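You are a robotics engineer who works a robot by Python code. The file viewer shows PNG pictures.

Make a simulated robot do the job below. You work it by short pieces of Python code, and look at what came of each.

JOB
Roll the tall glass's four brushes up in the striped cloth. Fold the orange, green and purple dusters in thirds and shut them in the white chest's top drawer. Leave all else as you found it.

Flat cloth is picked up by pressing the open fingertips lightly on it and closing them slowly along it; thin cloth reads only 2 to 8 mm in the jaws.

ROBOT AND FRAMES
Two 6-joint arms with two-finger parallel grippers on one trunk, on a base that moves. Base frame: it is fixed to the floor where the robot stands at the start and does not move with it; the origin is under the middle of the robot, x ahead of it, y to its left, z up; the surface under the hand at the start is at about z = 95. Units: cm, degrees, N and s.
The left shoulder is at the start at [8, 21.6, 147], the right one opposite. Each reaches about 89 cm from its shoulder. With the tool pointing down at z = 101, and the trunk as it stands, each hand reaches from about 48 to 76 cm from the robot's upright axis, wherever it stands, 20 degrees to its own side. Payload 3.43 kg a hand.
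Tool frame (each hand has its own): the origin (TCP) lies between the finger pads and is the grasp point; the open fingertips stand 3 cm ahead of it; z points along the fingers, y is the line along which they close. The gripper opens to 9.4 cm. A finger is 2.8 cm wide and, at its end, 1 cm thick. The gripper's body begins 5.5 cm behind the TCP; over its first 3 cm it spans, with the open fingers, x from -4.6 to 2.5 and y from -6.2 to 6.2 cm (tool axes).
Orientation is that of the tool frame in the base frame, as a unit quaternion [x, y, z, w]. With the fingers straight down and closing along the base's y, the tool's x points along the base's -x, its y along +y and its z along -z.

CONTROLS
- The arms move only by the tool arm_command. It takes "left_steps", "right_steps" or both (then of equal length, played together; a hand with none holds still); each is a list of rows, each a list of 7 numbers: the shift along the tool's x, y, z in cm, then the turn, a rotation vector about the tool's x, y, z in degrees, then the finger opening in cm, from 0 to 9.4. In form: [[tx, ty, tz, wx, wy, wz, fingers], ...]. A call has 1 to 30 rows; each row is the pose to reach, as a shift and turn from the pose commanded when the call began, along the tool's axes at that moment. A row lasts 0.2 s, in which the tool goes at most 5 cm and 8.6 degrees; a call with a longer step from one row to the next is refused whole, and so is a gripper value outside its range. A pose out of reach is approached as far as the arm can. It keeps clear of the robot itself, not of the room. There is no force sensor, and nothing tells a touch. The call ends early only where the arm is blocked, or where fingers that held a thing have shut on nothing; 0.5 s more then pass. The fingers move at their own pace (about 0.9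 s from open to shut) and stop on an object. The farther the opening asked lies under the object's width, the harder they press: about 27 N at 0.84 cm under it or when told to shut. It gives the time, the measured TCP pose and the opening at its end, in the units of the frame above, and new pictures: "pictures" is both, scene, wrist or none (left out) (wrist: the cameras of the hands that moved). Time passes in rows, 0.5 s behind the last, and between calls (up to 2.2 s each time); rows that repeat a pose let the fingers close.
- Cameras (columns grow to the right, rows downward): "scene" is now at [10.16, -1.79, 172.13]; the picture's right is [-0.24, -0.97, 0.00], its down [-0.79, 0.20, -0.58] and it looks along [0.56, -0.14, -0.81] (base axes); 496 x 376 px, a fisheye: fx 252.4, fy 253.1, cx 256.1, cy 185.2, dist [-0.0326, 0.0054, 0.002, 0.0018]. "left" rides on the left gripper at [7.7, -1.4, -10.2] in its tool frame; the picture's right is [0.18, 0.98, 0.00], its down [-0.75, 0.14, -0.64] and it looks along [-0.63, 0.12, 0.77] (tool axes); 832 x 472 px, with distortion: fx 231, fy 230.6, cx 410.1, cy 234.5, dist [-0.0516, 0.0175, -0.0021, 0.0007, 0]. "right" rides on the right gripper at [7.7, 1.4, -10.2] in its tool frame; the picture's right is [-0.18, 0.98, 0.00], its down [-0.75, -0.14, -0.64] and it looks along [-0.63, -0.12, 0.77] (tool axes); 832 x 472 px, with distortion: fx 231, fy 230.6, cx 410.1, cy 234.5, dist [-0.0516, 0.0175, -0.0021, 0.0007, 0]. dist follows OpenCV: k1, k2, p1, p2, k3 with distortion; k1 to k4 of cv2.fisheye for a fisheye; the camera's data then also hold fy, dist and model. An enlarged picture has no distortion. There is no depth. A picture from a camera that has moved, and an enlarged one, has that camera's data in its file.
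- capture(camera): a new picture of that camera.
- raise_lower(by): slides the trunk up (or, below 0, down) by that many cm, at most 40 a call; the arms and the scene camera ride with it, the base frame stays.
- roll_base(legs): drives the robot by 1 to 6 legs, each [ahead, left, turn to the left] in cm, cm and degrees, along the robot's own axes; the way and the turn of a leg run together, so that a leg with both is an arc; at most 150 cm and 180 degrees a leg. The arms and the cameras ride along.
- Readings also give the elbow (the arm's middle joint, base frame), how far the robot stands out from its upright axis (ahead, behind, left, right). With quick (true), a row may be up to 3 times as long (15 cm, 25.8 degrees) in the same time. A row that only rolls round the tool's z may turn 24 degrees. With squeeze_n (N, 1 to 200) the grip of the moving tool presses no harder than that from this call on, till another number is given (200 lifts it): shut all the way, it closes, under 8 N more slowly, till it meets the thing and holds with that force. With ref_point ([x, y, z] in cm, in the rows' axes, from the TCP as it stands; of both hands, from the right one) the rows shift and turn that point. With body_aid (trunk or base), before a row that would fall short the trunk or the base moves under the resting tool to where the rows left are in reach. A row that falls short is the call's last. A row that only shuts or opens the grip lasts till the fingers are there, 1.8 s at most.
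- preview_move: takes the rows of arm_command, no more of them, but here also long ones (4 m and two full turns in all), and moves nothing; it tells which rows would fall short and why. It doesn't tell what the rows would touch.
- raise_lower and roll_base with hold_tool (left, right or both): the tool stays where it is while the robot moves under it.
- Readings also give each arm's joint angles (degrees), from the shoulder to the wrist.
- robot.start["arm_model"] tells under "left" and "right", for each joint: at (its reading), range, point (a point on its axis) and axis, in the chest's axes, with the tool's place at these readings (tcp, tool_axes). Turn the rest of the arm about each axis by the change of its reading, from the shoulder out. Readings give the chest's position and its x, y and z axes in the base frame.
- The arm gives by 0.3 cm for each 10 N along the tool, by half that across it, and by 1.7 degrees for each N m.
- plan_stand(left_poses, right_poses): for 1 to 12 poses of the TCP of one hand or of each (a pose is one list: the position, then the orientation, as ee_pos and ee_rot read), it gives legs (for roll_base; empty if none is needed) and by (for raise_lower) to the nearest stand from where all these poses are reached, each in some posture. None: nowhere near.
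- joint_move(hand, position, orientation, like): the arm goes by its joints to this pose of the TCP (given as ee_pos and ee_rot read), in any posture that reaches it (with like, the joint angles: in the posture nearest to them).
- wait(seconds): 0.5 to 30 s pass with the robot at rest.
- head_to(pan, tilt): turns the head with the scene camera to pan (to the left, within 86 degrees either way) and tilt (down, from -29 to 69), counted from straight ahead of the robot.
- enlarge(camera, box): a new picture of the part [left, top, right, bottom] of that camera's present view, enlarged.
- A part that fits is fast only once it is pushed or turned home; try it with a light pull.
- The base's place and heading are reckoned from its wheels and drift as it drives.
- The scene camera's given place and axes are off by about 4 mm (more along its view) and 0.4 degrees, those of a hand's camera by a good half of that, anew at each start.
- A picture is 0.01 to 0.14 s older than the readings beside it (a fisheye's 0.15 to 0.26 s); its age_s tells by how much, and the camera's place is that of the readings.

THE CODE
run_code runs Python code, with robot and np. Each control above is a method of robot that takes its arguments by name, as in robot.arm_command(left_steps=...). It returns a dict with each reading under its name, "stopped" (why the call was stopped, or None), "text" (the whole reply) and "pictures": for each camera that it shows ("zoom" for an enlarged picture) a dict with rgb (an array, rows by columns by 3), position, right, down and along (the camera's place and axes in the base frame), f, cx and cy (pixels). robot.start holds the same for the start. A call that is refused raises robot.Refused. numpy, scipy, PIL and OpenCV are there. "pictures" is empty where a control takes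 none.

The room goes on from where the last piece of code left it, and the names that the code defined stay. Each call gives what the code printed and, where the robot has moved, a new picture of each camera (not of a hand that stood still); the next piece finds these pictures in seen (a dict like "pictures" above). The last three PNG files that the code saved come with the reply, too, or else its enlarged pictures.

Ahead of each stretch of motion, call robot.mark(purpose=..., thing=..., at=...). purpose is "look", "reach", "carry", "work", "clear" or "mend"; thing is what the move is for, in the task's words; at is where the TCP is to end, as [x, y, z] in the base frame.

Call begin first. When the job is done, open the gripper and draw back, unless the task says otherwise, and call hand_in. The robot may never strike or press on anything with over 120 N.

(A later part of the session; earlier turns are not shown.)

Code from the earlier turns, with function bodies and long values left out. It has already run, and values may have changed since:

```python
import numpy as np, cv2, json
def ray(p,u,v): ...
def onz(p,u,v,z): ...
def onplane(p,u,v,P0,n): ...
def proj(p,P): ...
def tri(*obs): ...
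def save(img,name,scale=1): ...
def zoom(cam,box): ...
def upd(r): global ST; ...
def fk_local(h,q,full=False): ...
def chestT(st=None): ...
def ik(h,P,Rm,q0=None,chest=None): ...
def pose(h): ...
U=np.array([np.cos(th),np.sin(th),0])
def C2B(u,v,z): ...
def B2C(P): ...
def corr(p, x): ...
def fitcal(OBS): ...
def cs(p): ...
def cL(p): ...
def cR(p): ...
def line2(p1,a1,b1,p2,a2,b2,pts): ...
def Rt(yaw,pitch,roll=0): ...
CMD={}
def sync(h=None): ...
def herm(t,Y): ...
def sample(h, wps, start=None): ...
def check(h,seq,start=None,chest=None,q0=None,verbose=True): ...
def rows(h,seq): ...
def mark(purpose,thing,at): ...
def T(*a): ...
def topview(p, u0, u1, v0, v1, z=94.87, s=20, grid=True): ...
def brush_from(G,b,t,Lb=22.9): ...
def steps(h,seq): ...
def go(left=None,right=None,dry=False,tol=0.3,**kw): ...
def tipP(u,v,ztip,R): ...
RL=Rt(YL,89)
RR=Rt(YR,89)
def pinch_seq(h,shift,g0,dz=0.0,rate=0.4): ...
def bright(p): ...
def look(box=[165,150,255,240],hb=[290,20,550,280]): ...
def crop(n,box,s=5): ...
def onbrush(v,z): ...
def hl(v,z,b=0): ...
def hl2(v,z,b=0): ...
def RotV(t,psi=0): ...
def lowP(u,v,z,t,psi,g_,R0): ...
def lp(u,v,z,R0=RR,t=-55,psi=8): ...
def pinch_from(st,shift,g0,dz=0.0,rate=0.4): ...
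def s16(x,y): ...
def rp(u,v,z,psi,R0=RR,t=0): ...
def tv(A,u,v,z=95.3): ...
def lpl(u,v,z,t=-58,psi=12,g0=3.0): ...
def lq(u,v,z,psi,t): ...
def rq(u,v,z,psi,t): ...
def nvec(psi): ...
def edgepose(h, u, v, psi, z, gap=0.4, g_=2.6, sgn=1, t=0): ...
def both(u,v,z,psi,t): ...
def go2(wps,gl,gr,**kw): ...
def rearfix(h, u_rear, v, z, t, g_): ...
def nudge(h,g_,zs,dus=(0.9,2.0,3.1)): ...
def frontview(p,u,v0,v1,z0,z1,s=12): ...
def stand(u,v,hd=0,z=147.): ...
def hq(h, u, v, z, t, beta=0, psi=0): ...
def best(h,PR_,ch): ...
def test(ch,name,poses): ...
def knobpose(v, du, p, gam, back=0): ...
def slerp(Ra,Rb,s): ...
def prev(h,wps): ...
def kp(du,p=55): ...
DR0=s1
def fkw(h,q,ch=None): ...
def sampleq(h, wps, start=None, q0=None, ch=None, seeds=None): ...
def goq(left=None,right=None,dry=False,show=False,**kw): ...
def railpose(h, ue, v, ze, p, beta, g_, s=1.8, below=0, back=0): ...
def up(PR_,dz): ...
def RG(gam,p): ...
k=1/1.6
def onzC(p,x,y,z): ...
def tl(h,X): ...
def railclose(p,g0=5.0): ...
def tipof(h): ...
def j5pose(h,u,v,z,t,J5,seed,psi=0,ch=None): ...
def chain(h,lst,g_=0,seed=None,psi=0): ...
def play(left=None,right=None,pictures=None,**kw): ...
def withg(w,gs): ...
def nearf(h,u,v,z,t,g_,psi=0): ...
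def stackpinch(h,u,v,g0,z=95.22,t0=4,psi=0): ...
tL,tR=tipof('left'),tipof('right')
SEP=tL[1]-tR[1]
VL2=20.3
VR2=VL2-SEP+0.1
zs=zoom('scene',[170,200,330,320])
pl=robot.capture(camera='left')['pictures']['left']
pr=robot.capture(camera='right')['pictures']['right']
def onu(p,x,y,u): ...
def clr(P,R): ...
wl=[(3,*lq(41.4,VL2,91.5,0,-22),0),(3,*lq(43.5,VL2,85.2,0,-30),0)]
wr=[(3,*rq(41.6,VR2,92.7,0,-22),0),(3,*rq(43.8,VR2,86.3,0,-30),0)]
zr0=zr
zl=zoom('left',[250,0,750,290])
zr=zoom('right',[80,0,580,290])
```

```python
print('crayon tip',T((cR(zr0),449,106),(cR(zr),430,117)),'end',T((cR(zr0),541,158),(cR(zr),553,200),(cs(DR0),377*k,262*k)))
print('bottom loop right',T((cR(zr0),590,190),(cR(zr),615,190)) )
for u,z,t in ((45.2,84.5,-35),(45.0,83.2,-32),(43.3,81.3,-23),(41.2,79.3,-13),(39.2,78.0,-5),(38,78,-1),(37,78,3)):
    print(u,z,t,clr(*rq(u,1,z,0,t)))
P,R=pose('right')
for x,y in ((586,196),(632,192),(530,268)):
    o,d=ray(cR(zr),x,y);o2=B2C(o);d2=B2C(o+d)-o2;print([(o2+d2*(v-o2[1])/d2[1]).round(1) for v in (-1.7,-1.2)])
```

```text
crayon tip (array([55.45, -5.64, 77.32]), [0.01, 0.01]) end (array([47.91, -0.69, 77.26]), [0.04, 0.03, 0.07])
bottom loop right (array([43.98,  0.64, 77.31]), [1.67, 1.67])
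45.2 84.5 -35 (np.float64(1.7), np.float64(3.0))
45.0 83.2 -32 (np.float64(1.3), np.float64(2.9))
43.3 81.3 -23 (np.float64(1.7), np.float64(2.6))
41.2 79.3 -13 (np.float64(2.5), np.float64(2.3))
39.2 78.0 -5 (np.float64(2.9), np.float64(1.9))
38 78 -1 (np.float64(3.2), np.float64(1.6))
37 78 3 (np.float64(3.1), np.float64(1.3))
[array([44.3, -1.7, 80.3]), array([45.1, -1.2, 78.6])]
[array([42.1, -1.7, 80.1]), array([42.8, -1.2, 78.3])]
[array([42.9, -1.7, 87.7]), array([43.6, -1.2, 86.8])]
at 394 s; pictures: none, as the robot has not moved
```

```python
wr=[(2,*rq(45.2,VR2,84.7,0,-34),0),(2,*rq(44.6,VR2,83.2,0,-30),0),(2,*rq(42.7,VR2,81.2,0,-21),0),(2,*rq(40.6,VR2,79.4,0,-11),0),(2,*rq(38.9,VR2,78.3,0,-4),0)]
wl=[(2,*lq(44.0,VL2-0.2,83.5,0,-30),0),(2,*lq(43.4,VL2-0.2,82.2,0,-25),0),(2,*lq(41.9,VL2-0.2,80.7,0,-18),0),(2,*lq(40.2,VL2-0.2,79.3,0,-10),0),(2,*lq(38.7,VL2-0.2,78.4,0,-4),0)]
print(min(min(clr(p,r_)) for p,r_,_ in sample('left',wl)+sample('right',wr)))
mark('carry','orange duster',wr[-1][1])
r=go(left=wl,right=wr)
zs=zoom('scene',[180,225,290,305]);save(topview(cs(zs),28,56,-10,32,z=77.6,s=20),'a.png')
zl=zoom('left',[310,60,570,260]);zr=zoom('right',[260,60,520,260]);save(bright(zl),'b.png');save(bright(zr),'c.png')
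```

```text
1.4
left tip [39.04 20.33 78.29] err [ 0.36  0.2  -0.11] rot err [ 0.08 -0.01  0.13] grip 0.37 q [-21.  -8.  93.  -1. -81. -69.]
right tip [38.77  1.42 78.4 ] err [-0.12 -0.06  0.1 ] rot err [-0.12  0.23 -0.11] grip 0.3 q [-24.  -6.  92.  -1. -82. -66.]
at 396 s; pictures: scene, right, left, a.png, b.png, c.png
```

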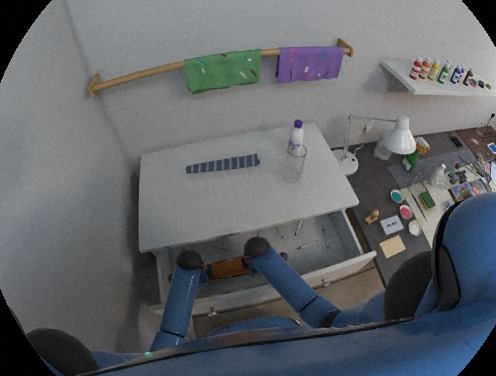

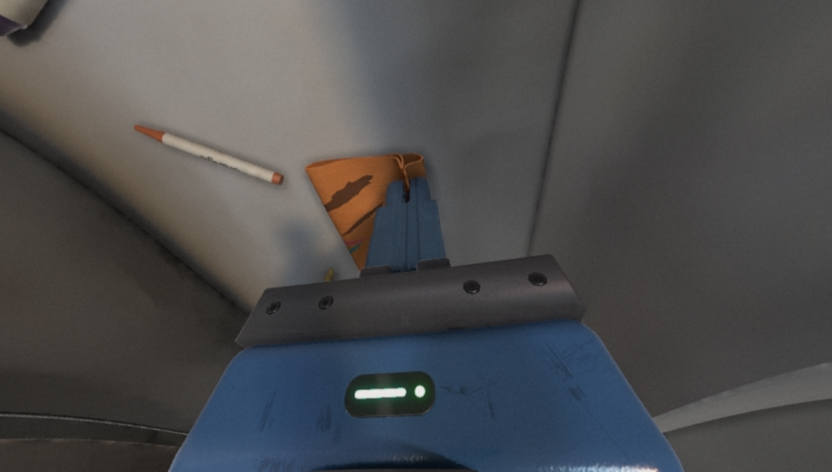

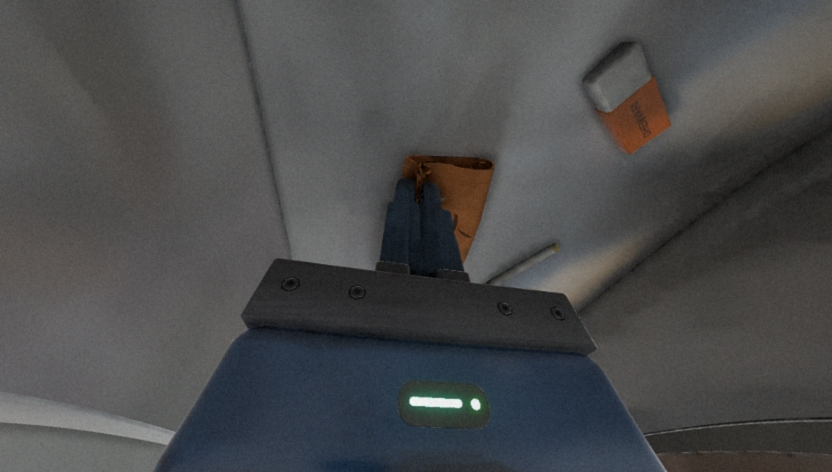

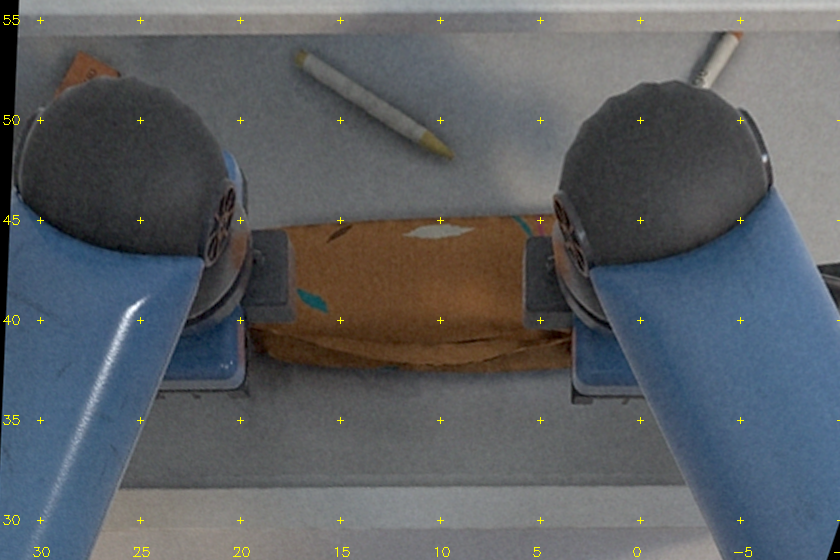

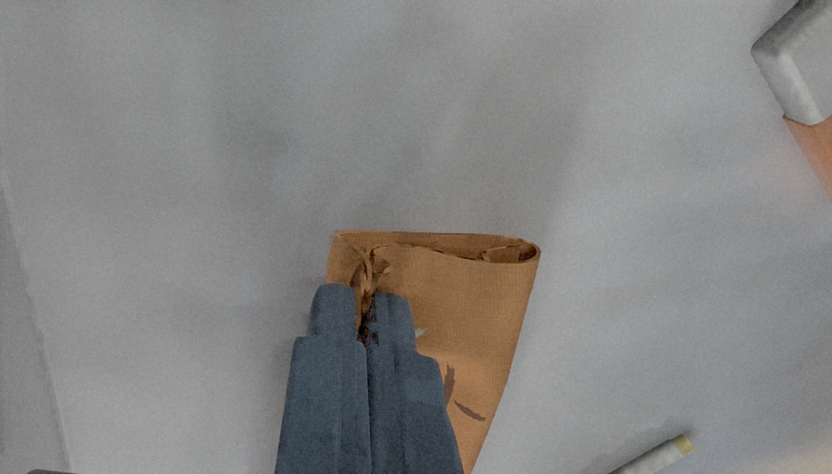

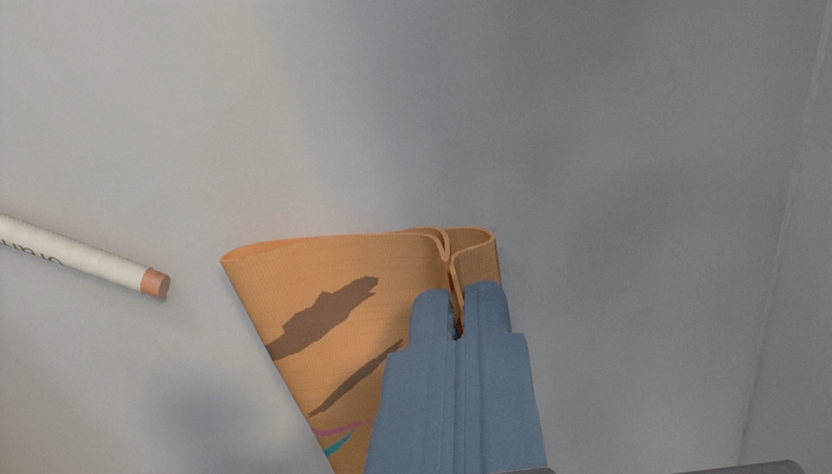

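```python
def farf(h,u,v,z,t,g_,psi=0):
    R=RotV(t,psi)@(RL if h=='left' else RR);n=RotV(t,psi)@U
    return C2B(u,v,z)-n*g_/2-3*R[:,2],R
def letgo(h,v,u0,z,du=0):
    return [(3,*farf(h,u0+0.15+du,v,z,3,0.3),0),(1,*farf(h,u0+0.3+du,v,z,5,1.0),1.9),(2,*farf(h,u0+0.3+du,v,z-0.1,7,1.9),1.9),(3,*farf(h,u0-1.0+du,v,z-0.15,12,1.9),1.9),(3,*farf(h,u0-0.6+du,v,z+3.5,8,1.9),1.9),(3,*farf(h,u0+2.5+du,v,z+9,-6,1.9),1.9)]
wl=letgo('left',VL2-0.2,37.3,78.45,du=-0.3);wr=letgo('right',VR2,37.3,78.25)
print([clr(p,r_) for p,r_,_ in sample('right',wr)])
mark('clear','orange duster',wr[-1][1])
r=go(left=wl,right=wr)
zs=zoom('scene',[180,225,290,305]);save(topview(cs(zs),28,56,-10,32,z=77.6,s=20),'a.png')
zl=zoom('left',[310,60,570,260]);zr=zoom('right',[260,60,520,260]);save(bright(zl),'b.png');save(bright(zr),'c.png')
```

```text
[(np.float64(3.0), np.float64(1.8)), (np.float64(3.0), np.float64(1.7)), (np.float64(2.8), np.float64(1.6)), (np.float64(2.5), np.float64(1.7)), (np.float64(2.4), np.float64(1.6)), (np.float64(2.5), np.float64(1.5)), (np.float64(2.5), np.float64(1.4)), (np.float64(2.6), np.float64(1.2)), (np.float64(2.6), np.float64(1.1)), (np.float64(2.6), np.float64(1.0)), (np.float64(2.8), np.float64(0.9)), (np.float64(3.2), np.float64(1.4)), (np.float64(3.6), np.float64(2.4)), (np.float64(3.2), np.float64(3.4)), (np.float64(3.2), np.float64(4.1))]
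left tip [38.83 20.25 87.28] err [ 0.28  0.13 -0.07] rot err [ 0.13 -0.12  0.23] grip 1.89 q [-22. -10. 111.  -2. -95. -68.]
right tip [38.79  1.41 87.29] err [-0.05 -0.08  0.15] rot err [-0.05  0.44 -0.05] grip 1.89 q [-25.  -8. 110.  -2. -96. -65.]
at 399 s; pictures: scene, right, left, a.png, b.png, c.png
```

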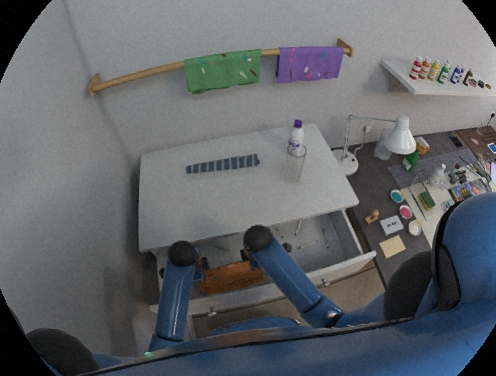

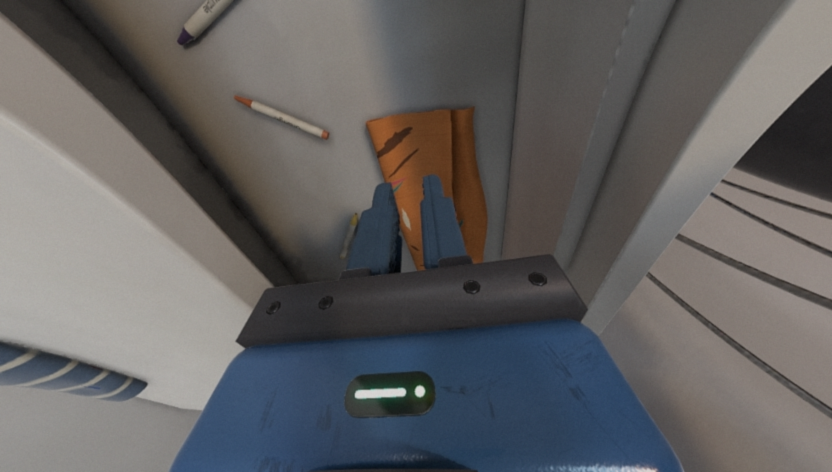

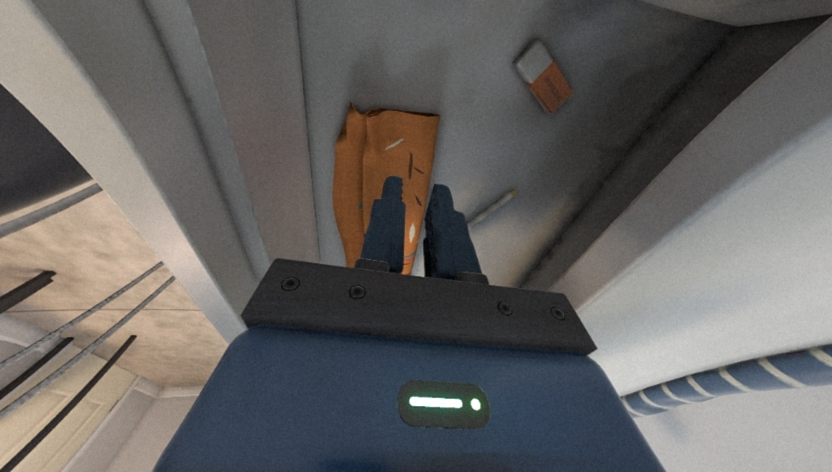

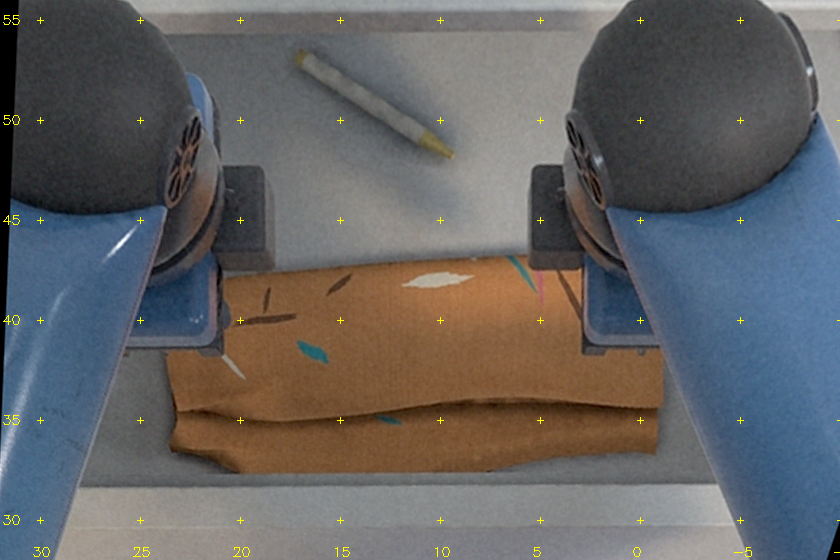

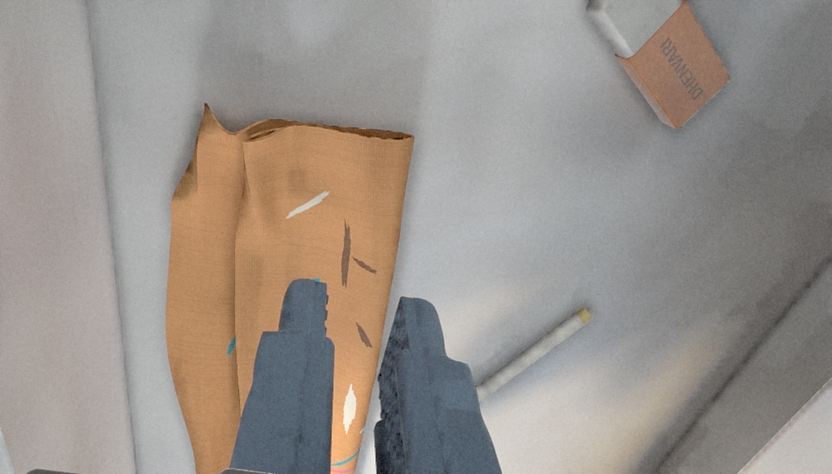

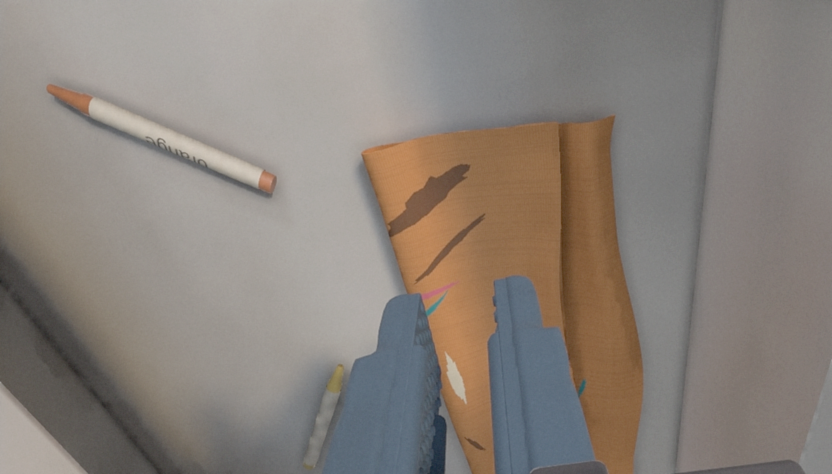

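```python
save(topview(cL(zl),28,48,8,28,z=77.3,s=32),'a.png');save(topview(cR(zr),28,48,-6,14,z=77.3,s=32),'b.png')
print('right crease corner',T((cR(zr),559,123),(cs(zs),*proj(cs(zs),C2B(35.6,-1.15,77.6))[0])))
print('right A corner',T((cR(zr),613,117),(cs(zs),*proj(cs(zs),C2B(33.3,-0.85,77.6))[0])))
print('white mark',T((cL(zl),349,408),(cR(zr),456,378)))
```

```text
right crease corner (array([35.53, -1.16, 77.74]), [0.04, 0.04])
right A corner (array([33.43, -0.9 , 77.04]), [0.0, 0.0])
white mark (array([41.77,  9.82, 78.51]), [0.16, 0.16])
at 399 s; pictures: a.png, b.png
```

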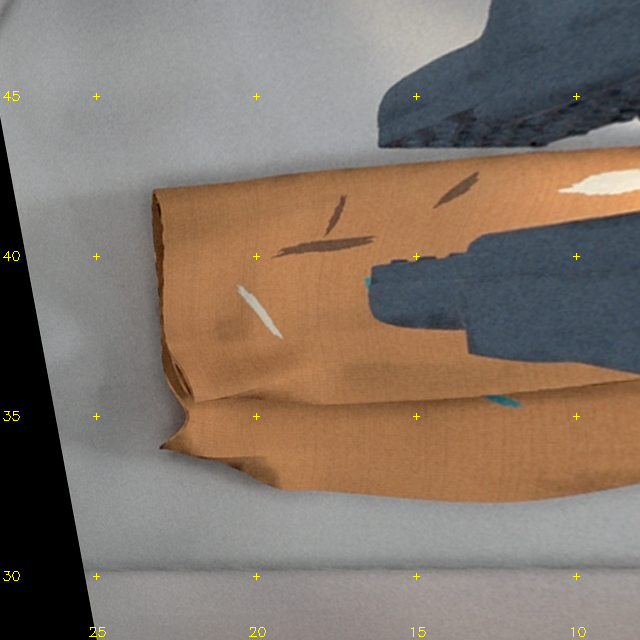

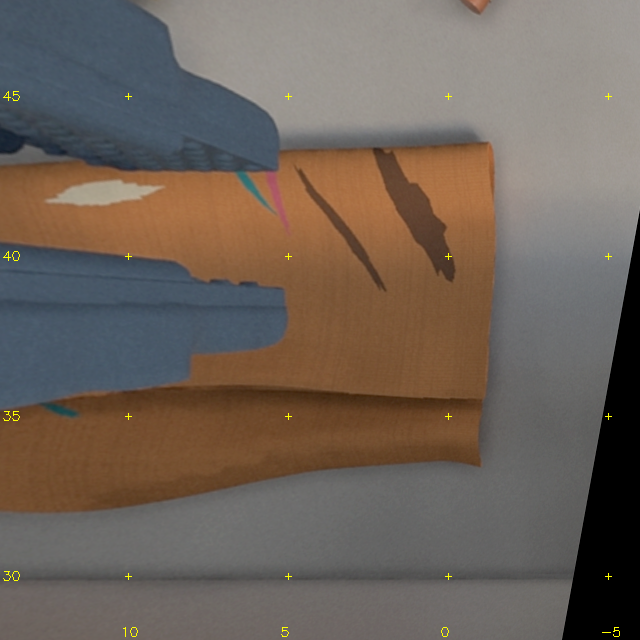

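```python
FZ=77.02
wl=[(4,*farf('left',37.4,19.2,80.5,6,2.8),2.8),(3,*farf('left',37.3,19.2,FZ+0.35,8,2.8),2.8)]
wr=[(4,*farf('right',37.9,2.3,80.5,6,2.8),2.8),(3,*farf('right',37.9,2.3,FZ+0.2,8,2.8),2.8)]
print(min(min(clr(p,r_)) for p,r_,_ in sample('left',wl)+sample('right',wr)))
mark('mend','orange duster',wr[-1][1])
r=go(left=wl,right=wr)
zl=zoom('left',[330,90,490,240]);zr=zoom('right',[320,90,480,240]);save(bright(zl),'b.png');save(bright(zr),'c.png')
```

```text
0.7
left tip [36.24 19.42 77.54] err [ 0.32  0.18 -0.03] rot err [ 0.24 -0.26  0.16] grip 2.74 q [-21.  -4.  87.   4. -90. -69.]
right tip [36.39  2.15 77.56] err [-0.12 -0.15  0.14] rot err [ 0.11  0.23 -0.1 ] grip 2.48 q [-24.  -2.  85.   4. -90. -67.]
at 402 s; pictures: scene, right, left, b.png, c.png
```

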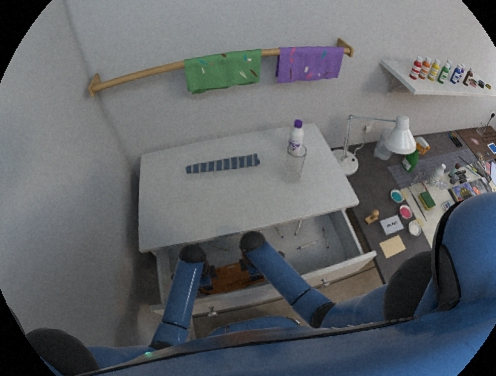

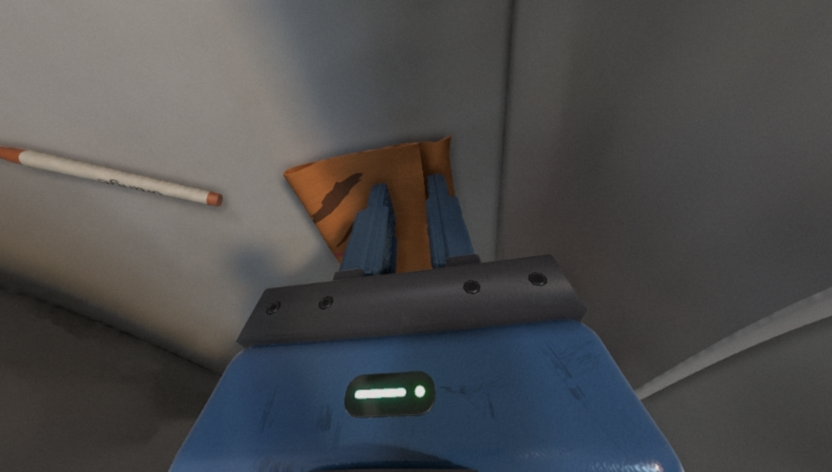

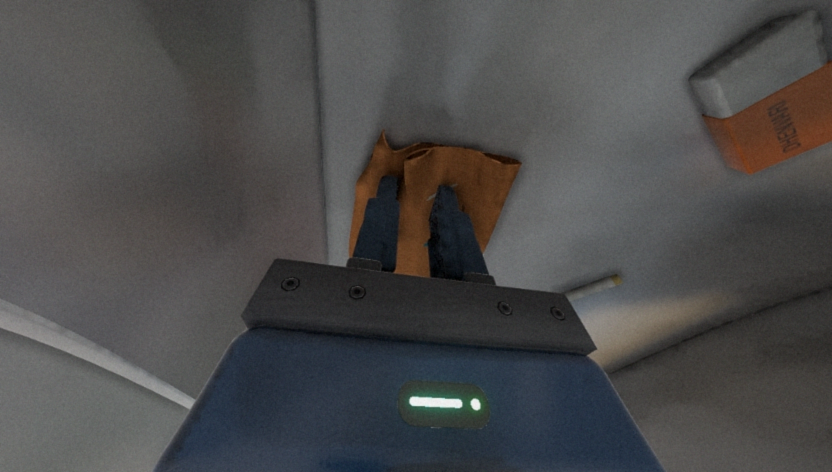

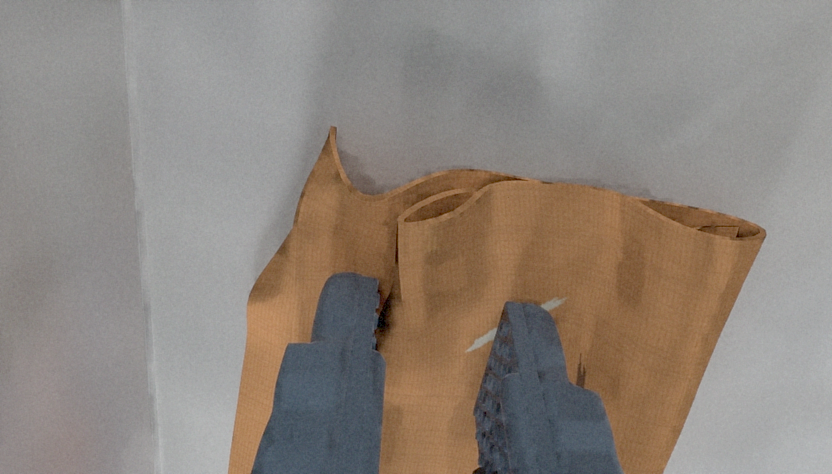

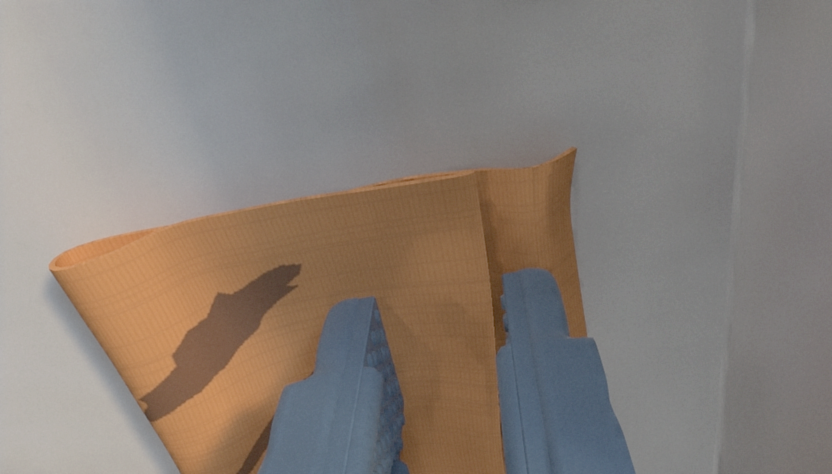

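```python
def farpinch(h,u,v,z,g0,t0=8,t1=3):
    gs=list(np.arange(g0-0.4,1.25,-0.4))+[0.7,0,0,0];out=[]
    for i,g_ in enumerate(gs):
        gl_=max(gs[i-1] if i else g0,0.5);f_=(g0-gl_)/(g0-0.5)
        out.append((*farf(h,u-0.15*f_,v,z,t0+(t1-t0)*f_,gl_),float(g_)))
    return out
mark('mend','orange duster',CMD['right'][0])
r=play(left=farpinch('left',37.3,19.2,FZ+0.35,2.8),right=farpinch('right',37.9,2.3,FZ+0.22,2.8))
zl=zoom('left',[330,90,490,240]);zr=zoom('right',[320,90,480,240]);save(bright(zl),'b.png');save(bright(zr),'c.png')
```

```text
left tip [37.18 19.36 77.36] err [ 0.28  0.13 -0.02] rot err [ 0.08 -0.28  0.23] grip 0.22 q [-22.  -5.  89.   2. -86. -68.]
right tip [37.36  2.21 77.45] err [-0.13 -0.06  0.19] rot err [-0.28  0.29 -0.04] grip 0.18 q [-25.  -3.  87.   2. -86. -66.]
at 404 s; pictures: scene, right, left, b.png, c.png
```

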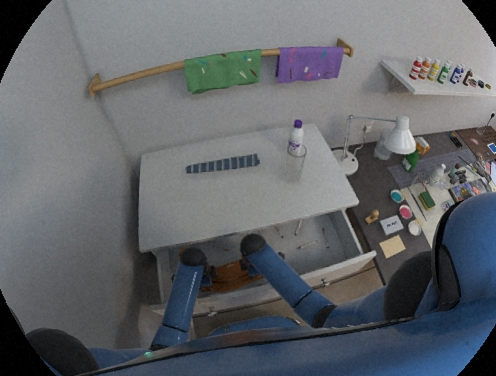

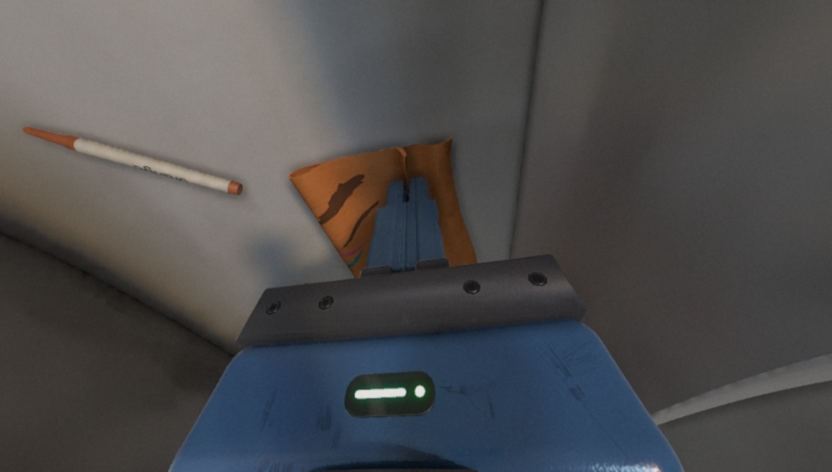

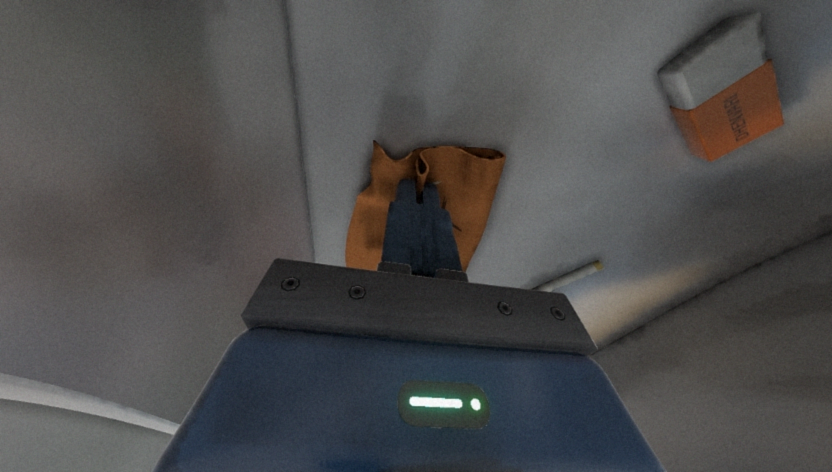

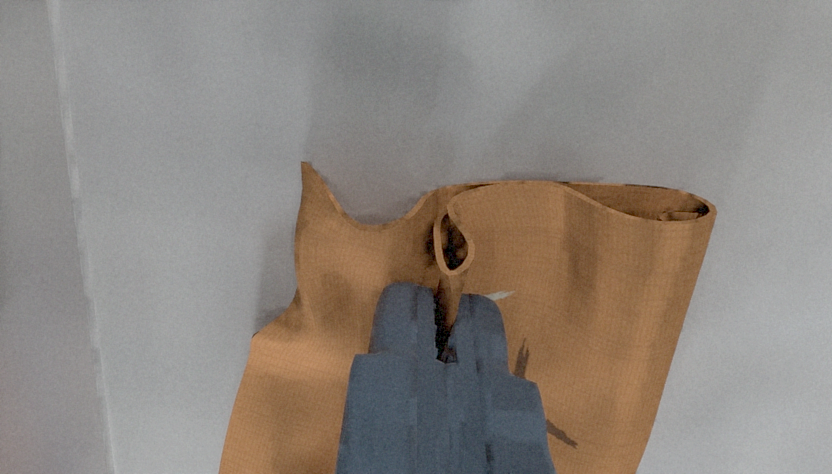

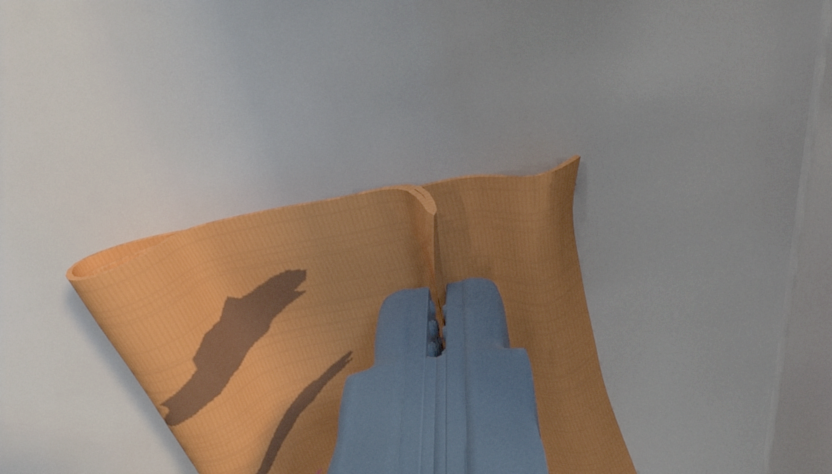

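```python
wl=[(2,*lq(37.6,19.2,79.6,0,-1),0),(3,*lq(40.3,19.2,82.3,0,-13),0),(3,*lq(44.2,19.2,83.2,0,-28),0)]
wr=[(2,*rq(38.3,2.3,79.9,0,-2),0),(3,*rq(41.2,2.3,83.2,0,-16),0),(3,*rq(45.0,2.3,84.2,0,-32),0)]
print(min(min(clr(p,r_)) for p,r_,_ in sample('left',wl)+sample('right',wr)))
mark('mend','orange duster',wr[-1][1])
r=go(left=wl,right=wr)
zs=zoom('scene',[180,225,290,305]);save(topview(cs(zs),28,56,-10,32,z=77.1,s=20),'a.png')
zl=zoom('left',[250,60,530,260]);zr=zoom('right',[300,60,580,260]);save(bright(zl),'b.png');save(bright(zr),'c.png')
```

```text
1.2
left tip [44.45 19.36 83.09] err [ 0.26  0.12 -0.11] rot err [ 0.11 -0.12  0.42] grip 0.22 q [-26. -13. 102. -13. -63. -61.]
right tip [44.93  2.19 84.3 ] err [-0.07 -0.1   0.11] rot err [-0.02  0.18 -0.1 ] grip 0.18 q [-30. -13. 102. -16. -62. -56.]
at 406 s; pictures: scene, right, left, a.png, b.png, c.png
```

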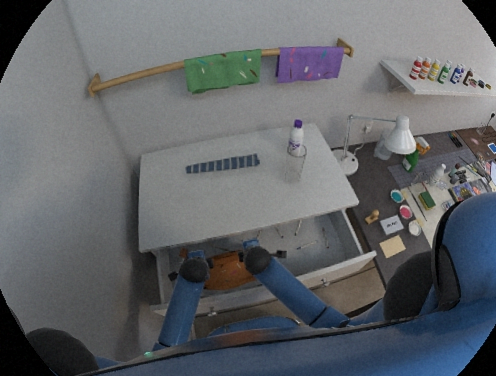

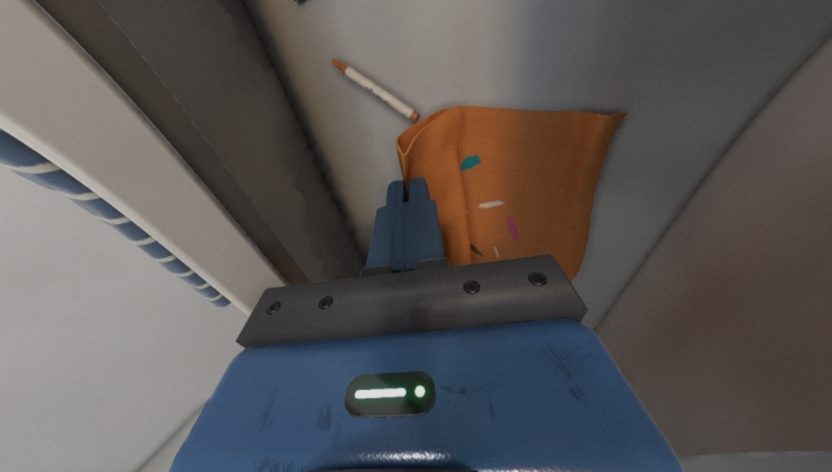

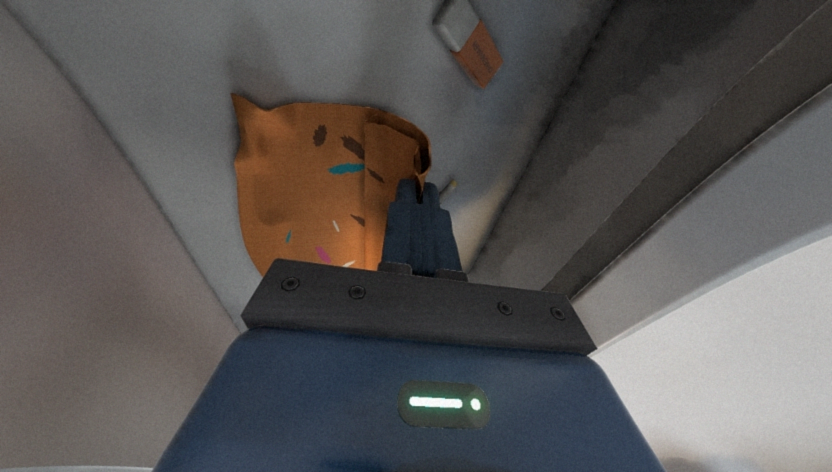

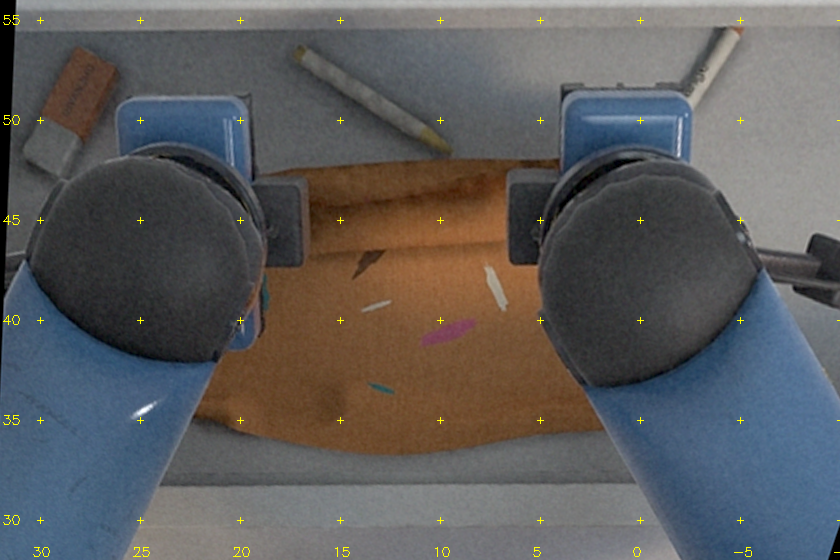

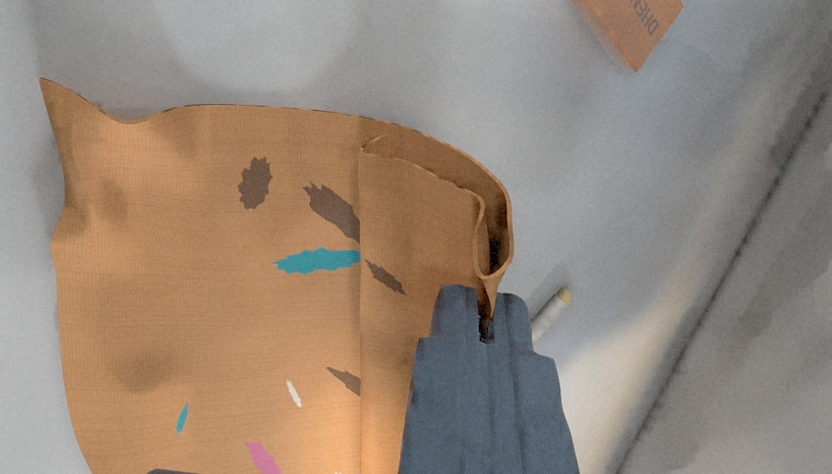

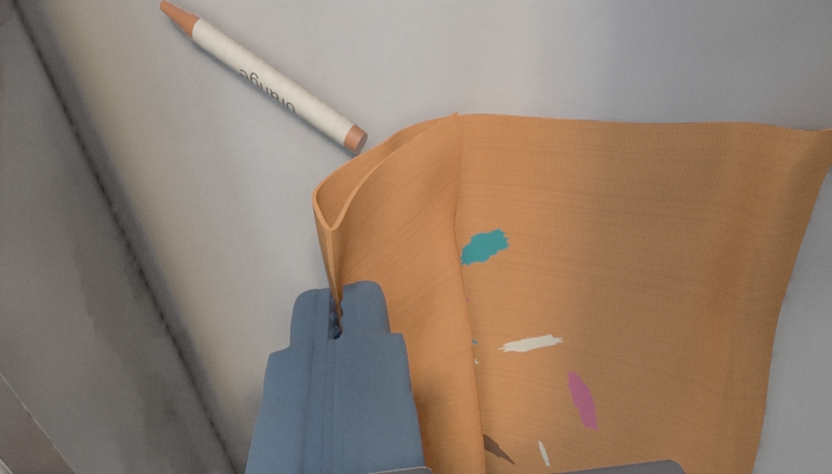

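```python
wl=[(3,*lq(45.2,19.2,84.7,0,-33),0)];wr=[(3,*rq(46.0,2.3,85.9,0,-37),0)]
print(min(min(clr(p,r_)) for p,r_,_ in sample('left',wl)+sample('right',wr)))
mark('mend','orange duster',wr[-1][1])
r=go(left=wl,right=wr)
zs=zoom('scene',[180,225,290,305]);save(topview(cs(zs),28,56,-10,32,z=77.1,s=20),'a.png')
pl=robot.capture(camera='left')['pictures']['left'];pr=robot.capture(camera='right')['pictures']['right']
zl=zoom('left',[220,50,530,280]);zr=zoom('right',[330,50,640,280])
save(topview(cL(zl),30,52,8,28,z=77.1,s=30),'b.png');save(topview(cR(zr),30,52,-6,14,z=77.1,s=30),'c.png')
```

```text
1.3
left tip [45.53 19.43 84.61] err [ 0.34  0.19 -0.1 ] rot err [ 0.18 -0.11  0.36] grip 0.22 q [-26. -14. 103. -16. -60. -59.]
right tip [45.94  2.15 85.98] err [-0.08 -0.14  0.07] rot err [-0.1  -0.02 -0.06] grip 0.18 q [-31. -14. 104. -20. -58. -54.]
at 407 s; pictures: scene, right, left, a.png, b.png, c.png
```

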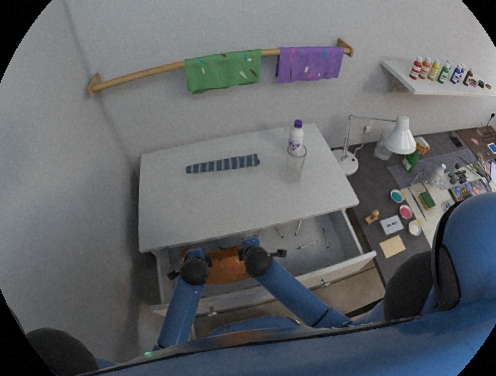

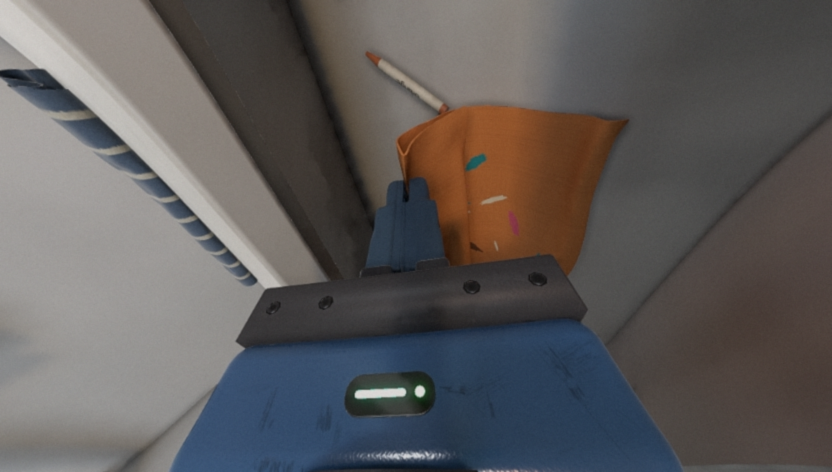

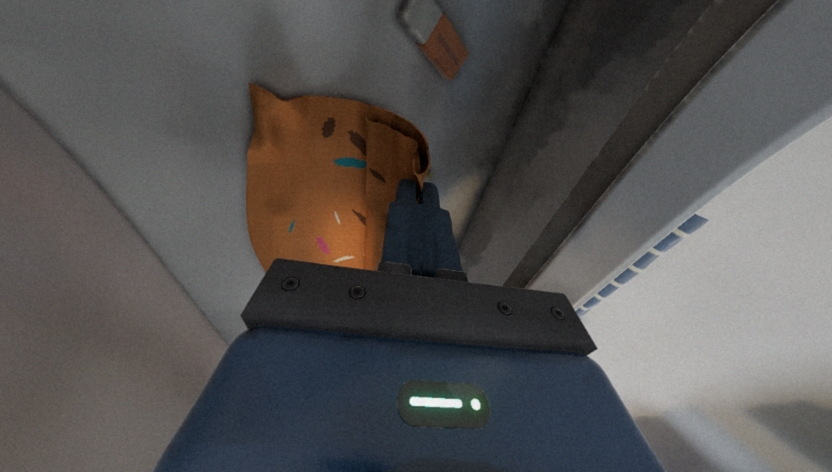

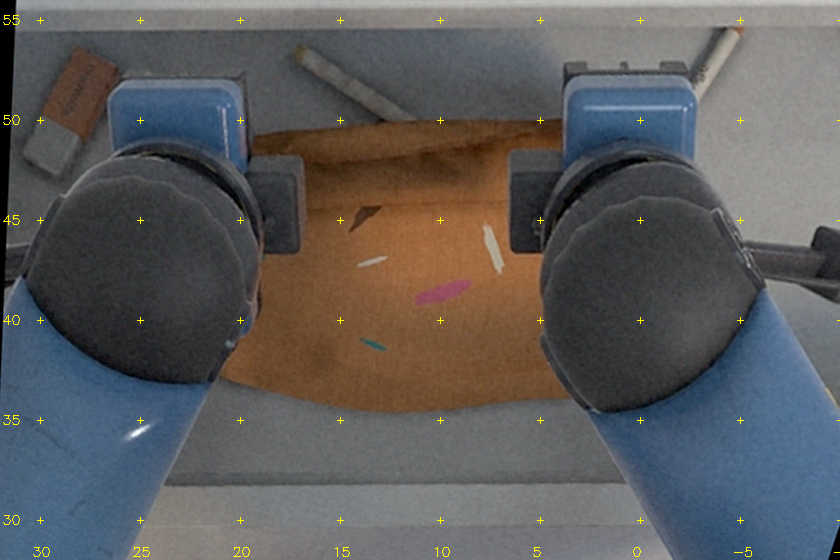

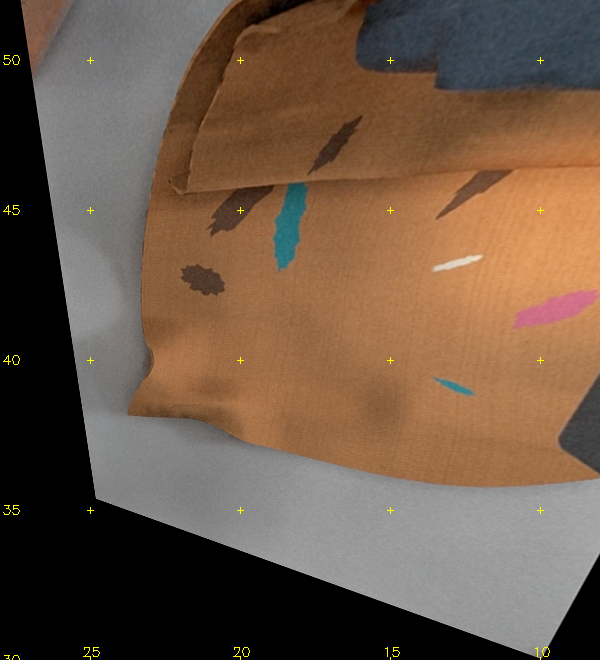

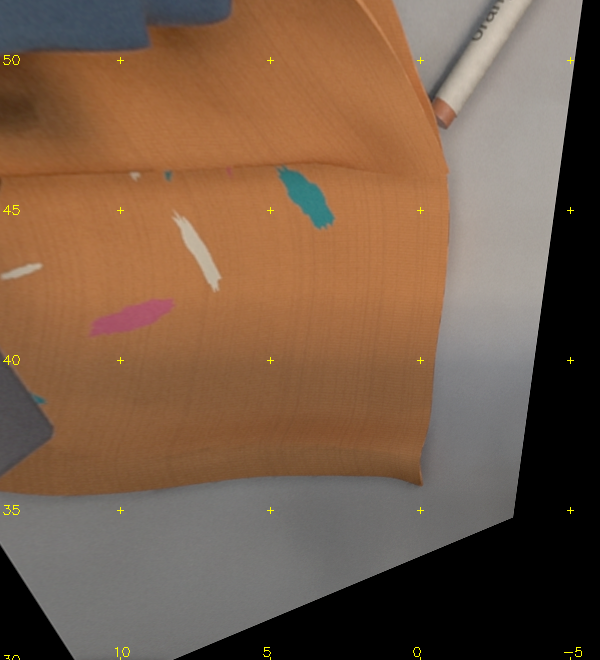

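```python
wr=[(3,*rq(43.2,2.3,84.8,0,-24),0),(2,*rq(40.4,2.3,82.6,0,-12),0),(2,*rq(38.6,2.3,80.0,0,-4),0),(2,*rq(38.0,2.3,78.4,0,0),0)]
wl=[(3,*lq(42.8,19.2,83.8,0,-22),0),(2,*lq(40.5,19.2,82.1,0,-12),0),(2,*lq(39.0,19.2,79.9,0,-5),0),(2,*lq(38.6,19.2,78.55,0,-2),0)]
print(min(min(clr(p,r_)) for p,r_,_ in sample('left',wl)+sample('right',wr)))
mark('mend','orange duster',wr[-1][1])
r=go(left=wl,right=wr)
zs=zoom('scene',[180,225,290,305]);save(topview(cs(zs),28,56,-10,32,z=77.6,s=20),'a.png')
zl=zoom('left',[310,60,570,260]);zr=zoom('right',[260,60,520,260]);save(bright(zl),'b.png');save(bright(zr),'c.png')
```

```text
1.4
left tip [38.94 19.37 78.5 ] err [ 0.33  0.14 -0.05] rot err [ 0.16 -0.23  0.27] grip 0.22 q [-22.  -6.  92.  -0. -83. -68.]
right tip [37.88  2.2  78.46] err [-0.12 -0.09  0.06] rot err [-0.03  0.03  0.09] grip 0.18 q [-25.  -5.  91.   1. -85. -65.]
at 410 s; pictures: scene, right, left, a.png, b.png, c.png
```

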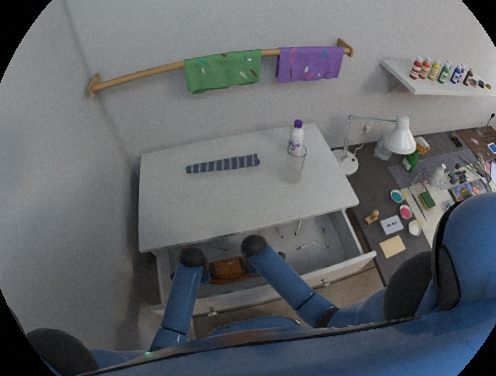

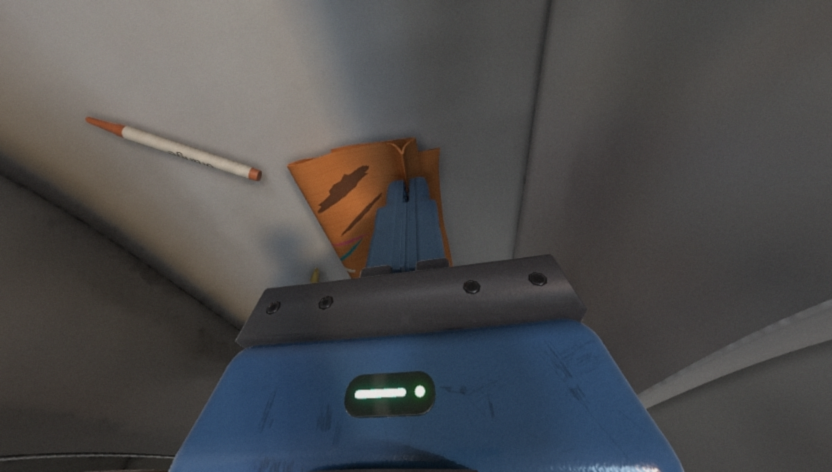

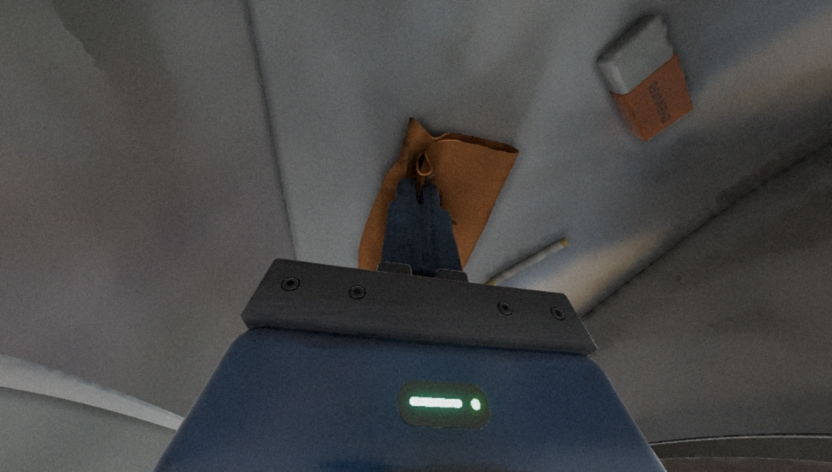

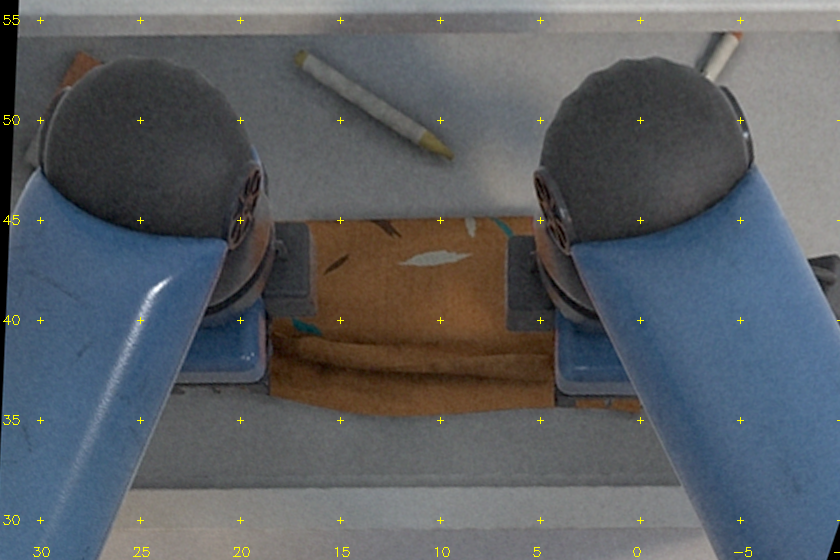

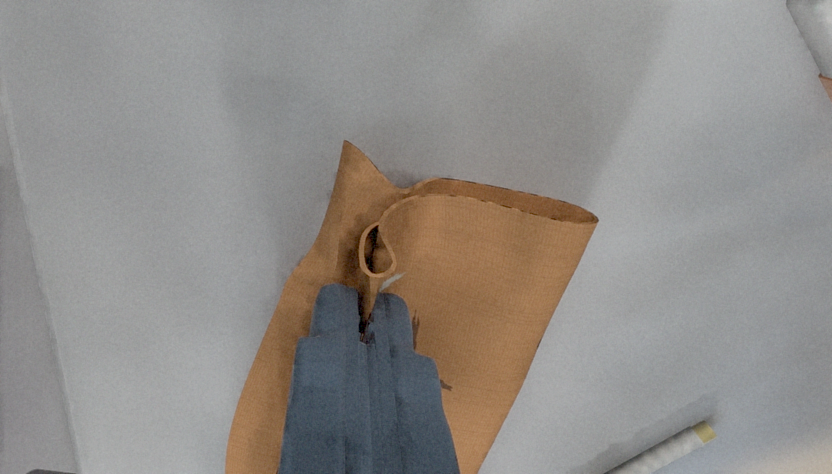

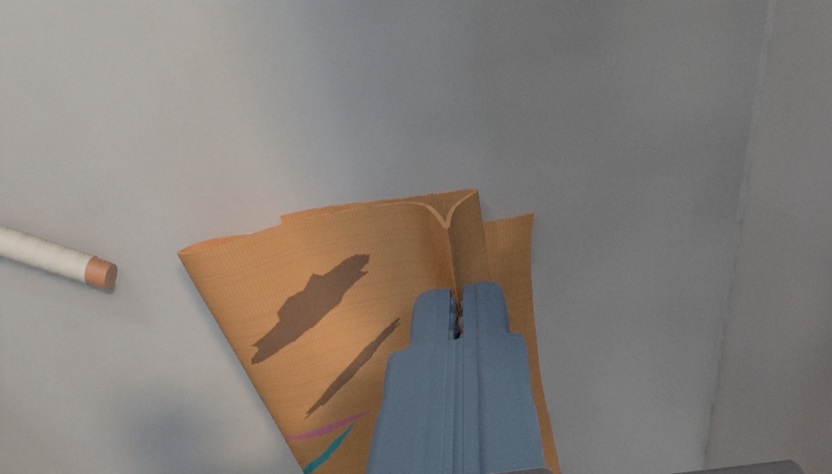

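```python
def letgo2(h,v,u0,z,t0):
    return [(1,*farf(h,u0+0.4,v,z,t0+2,0.9),1.9),(2,*farf(h,u0+0.3,v,z,t0+5,1.9),1.9),(3,*farf(h,u0-1.1,v,z-0.05,t0+10,1.9),1.9),(3,*farf(h,u0-0.7,v,z+3.5,6,1.9),1.9),(3,*farf(h,u0+1.8,v,z+9,-6,1.9),1.9)]
wl=letgo2('left',19.2,38.6,78.55,-2);wr=letgo2('right',2.3,38.0,78.35,0)
print(min(min(clr(p,r_)) for p,r_,_ in sample('left',wl)+sample('right',wr)))
mark('clear','orange duster',wr[-1][1])
r=go(left=wl,right=wr)
zs=zoom('scene',[180,225,290,305]);save(topview(cs(zs),28,56,-10,32,z=77.6,s=20),'a.png')
zl=zoom('left',[310,60,570,260]);zr=zoom('right',[260,60,520,260]);save(bright(zl),'b.png');save(bright(zr),'c.png')
```

```text
1.2
left tip [39.75 19.42 87.43] err [ 0.31  0.18 -0.02] rot err [ 0.22 -0.04  0.23] grip 1.92 q [-22.  -8. 109.  -2. -96. -68.]
right tip [38.77  2.19 87.4 ] err [-0.09 -0.1   0.15] rot err [ 0.03  0.2  -0.21] grip 1.89 q [-26.  -8. 109.  -2. -96. -64.]
at 412 s; pictures: scene, right, left, a.png, b.png, c.png
```

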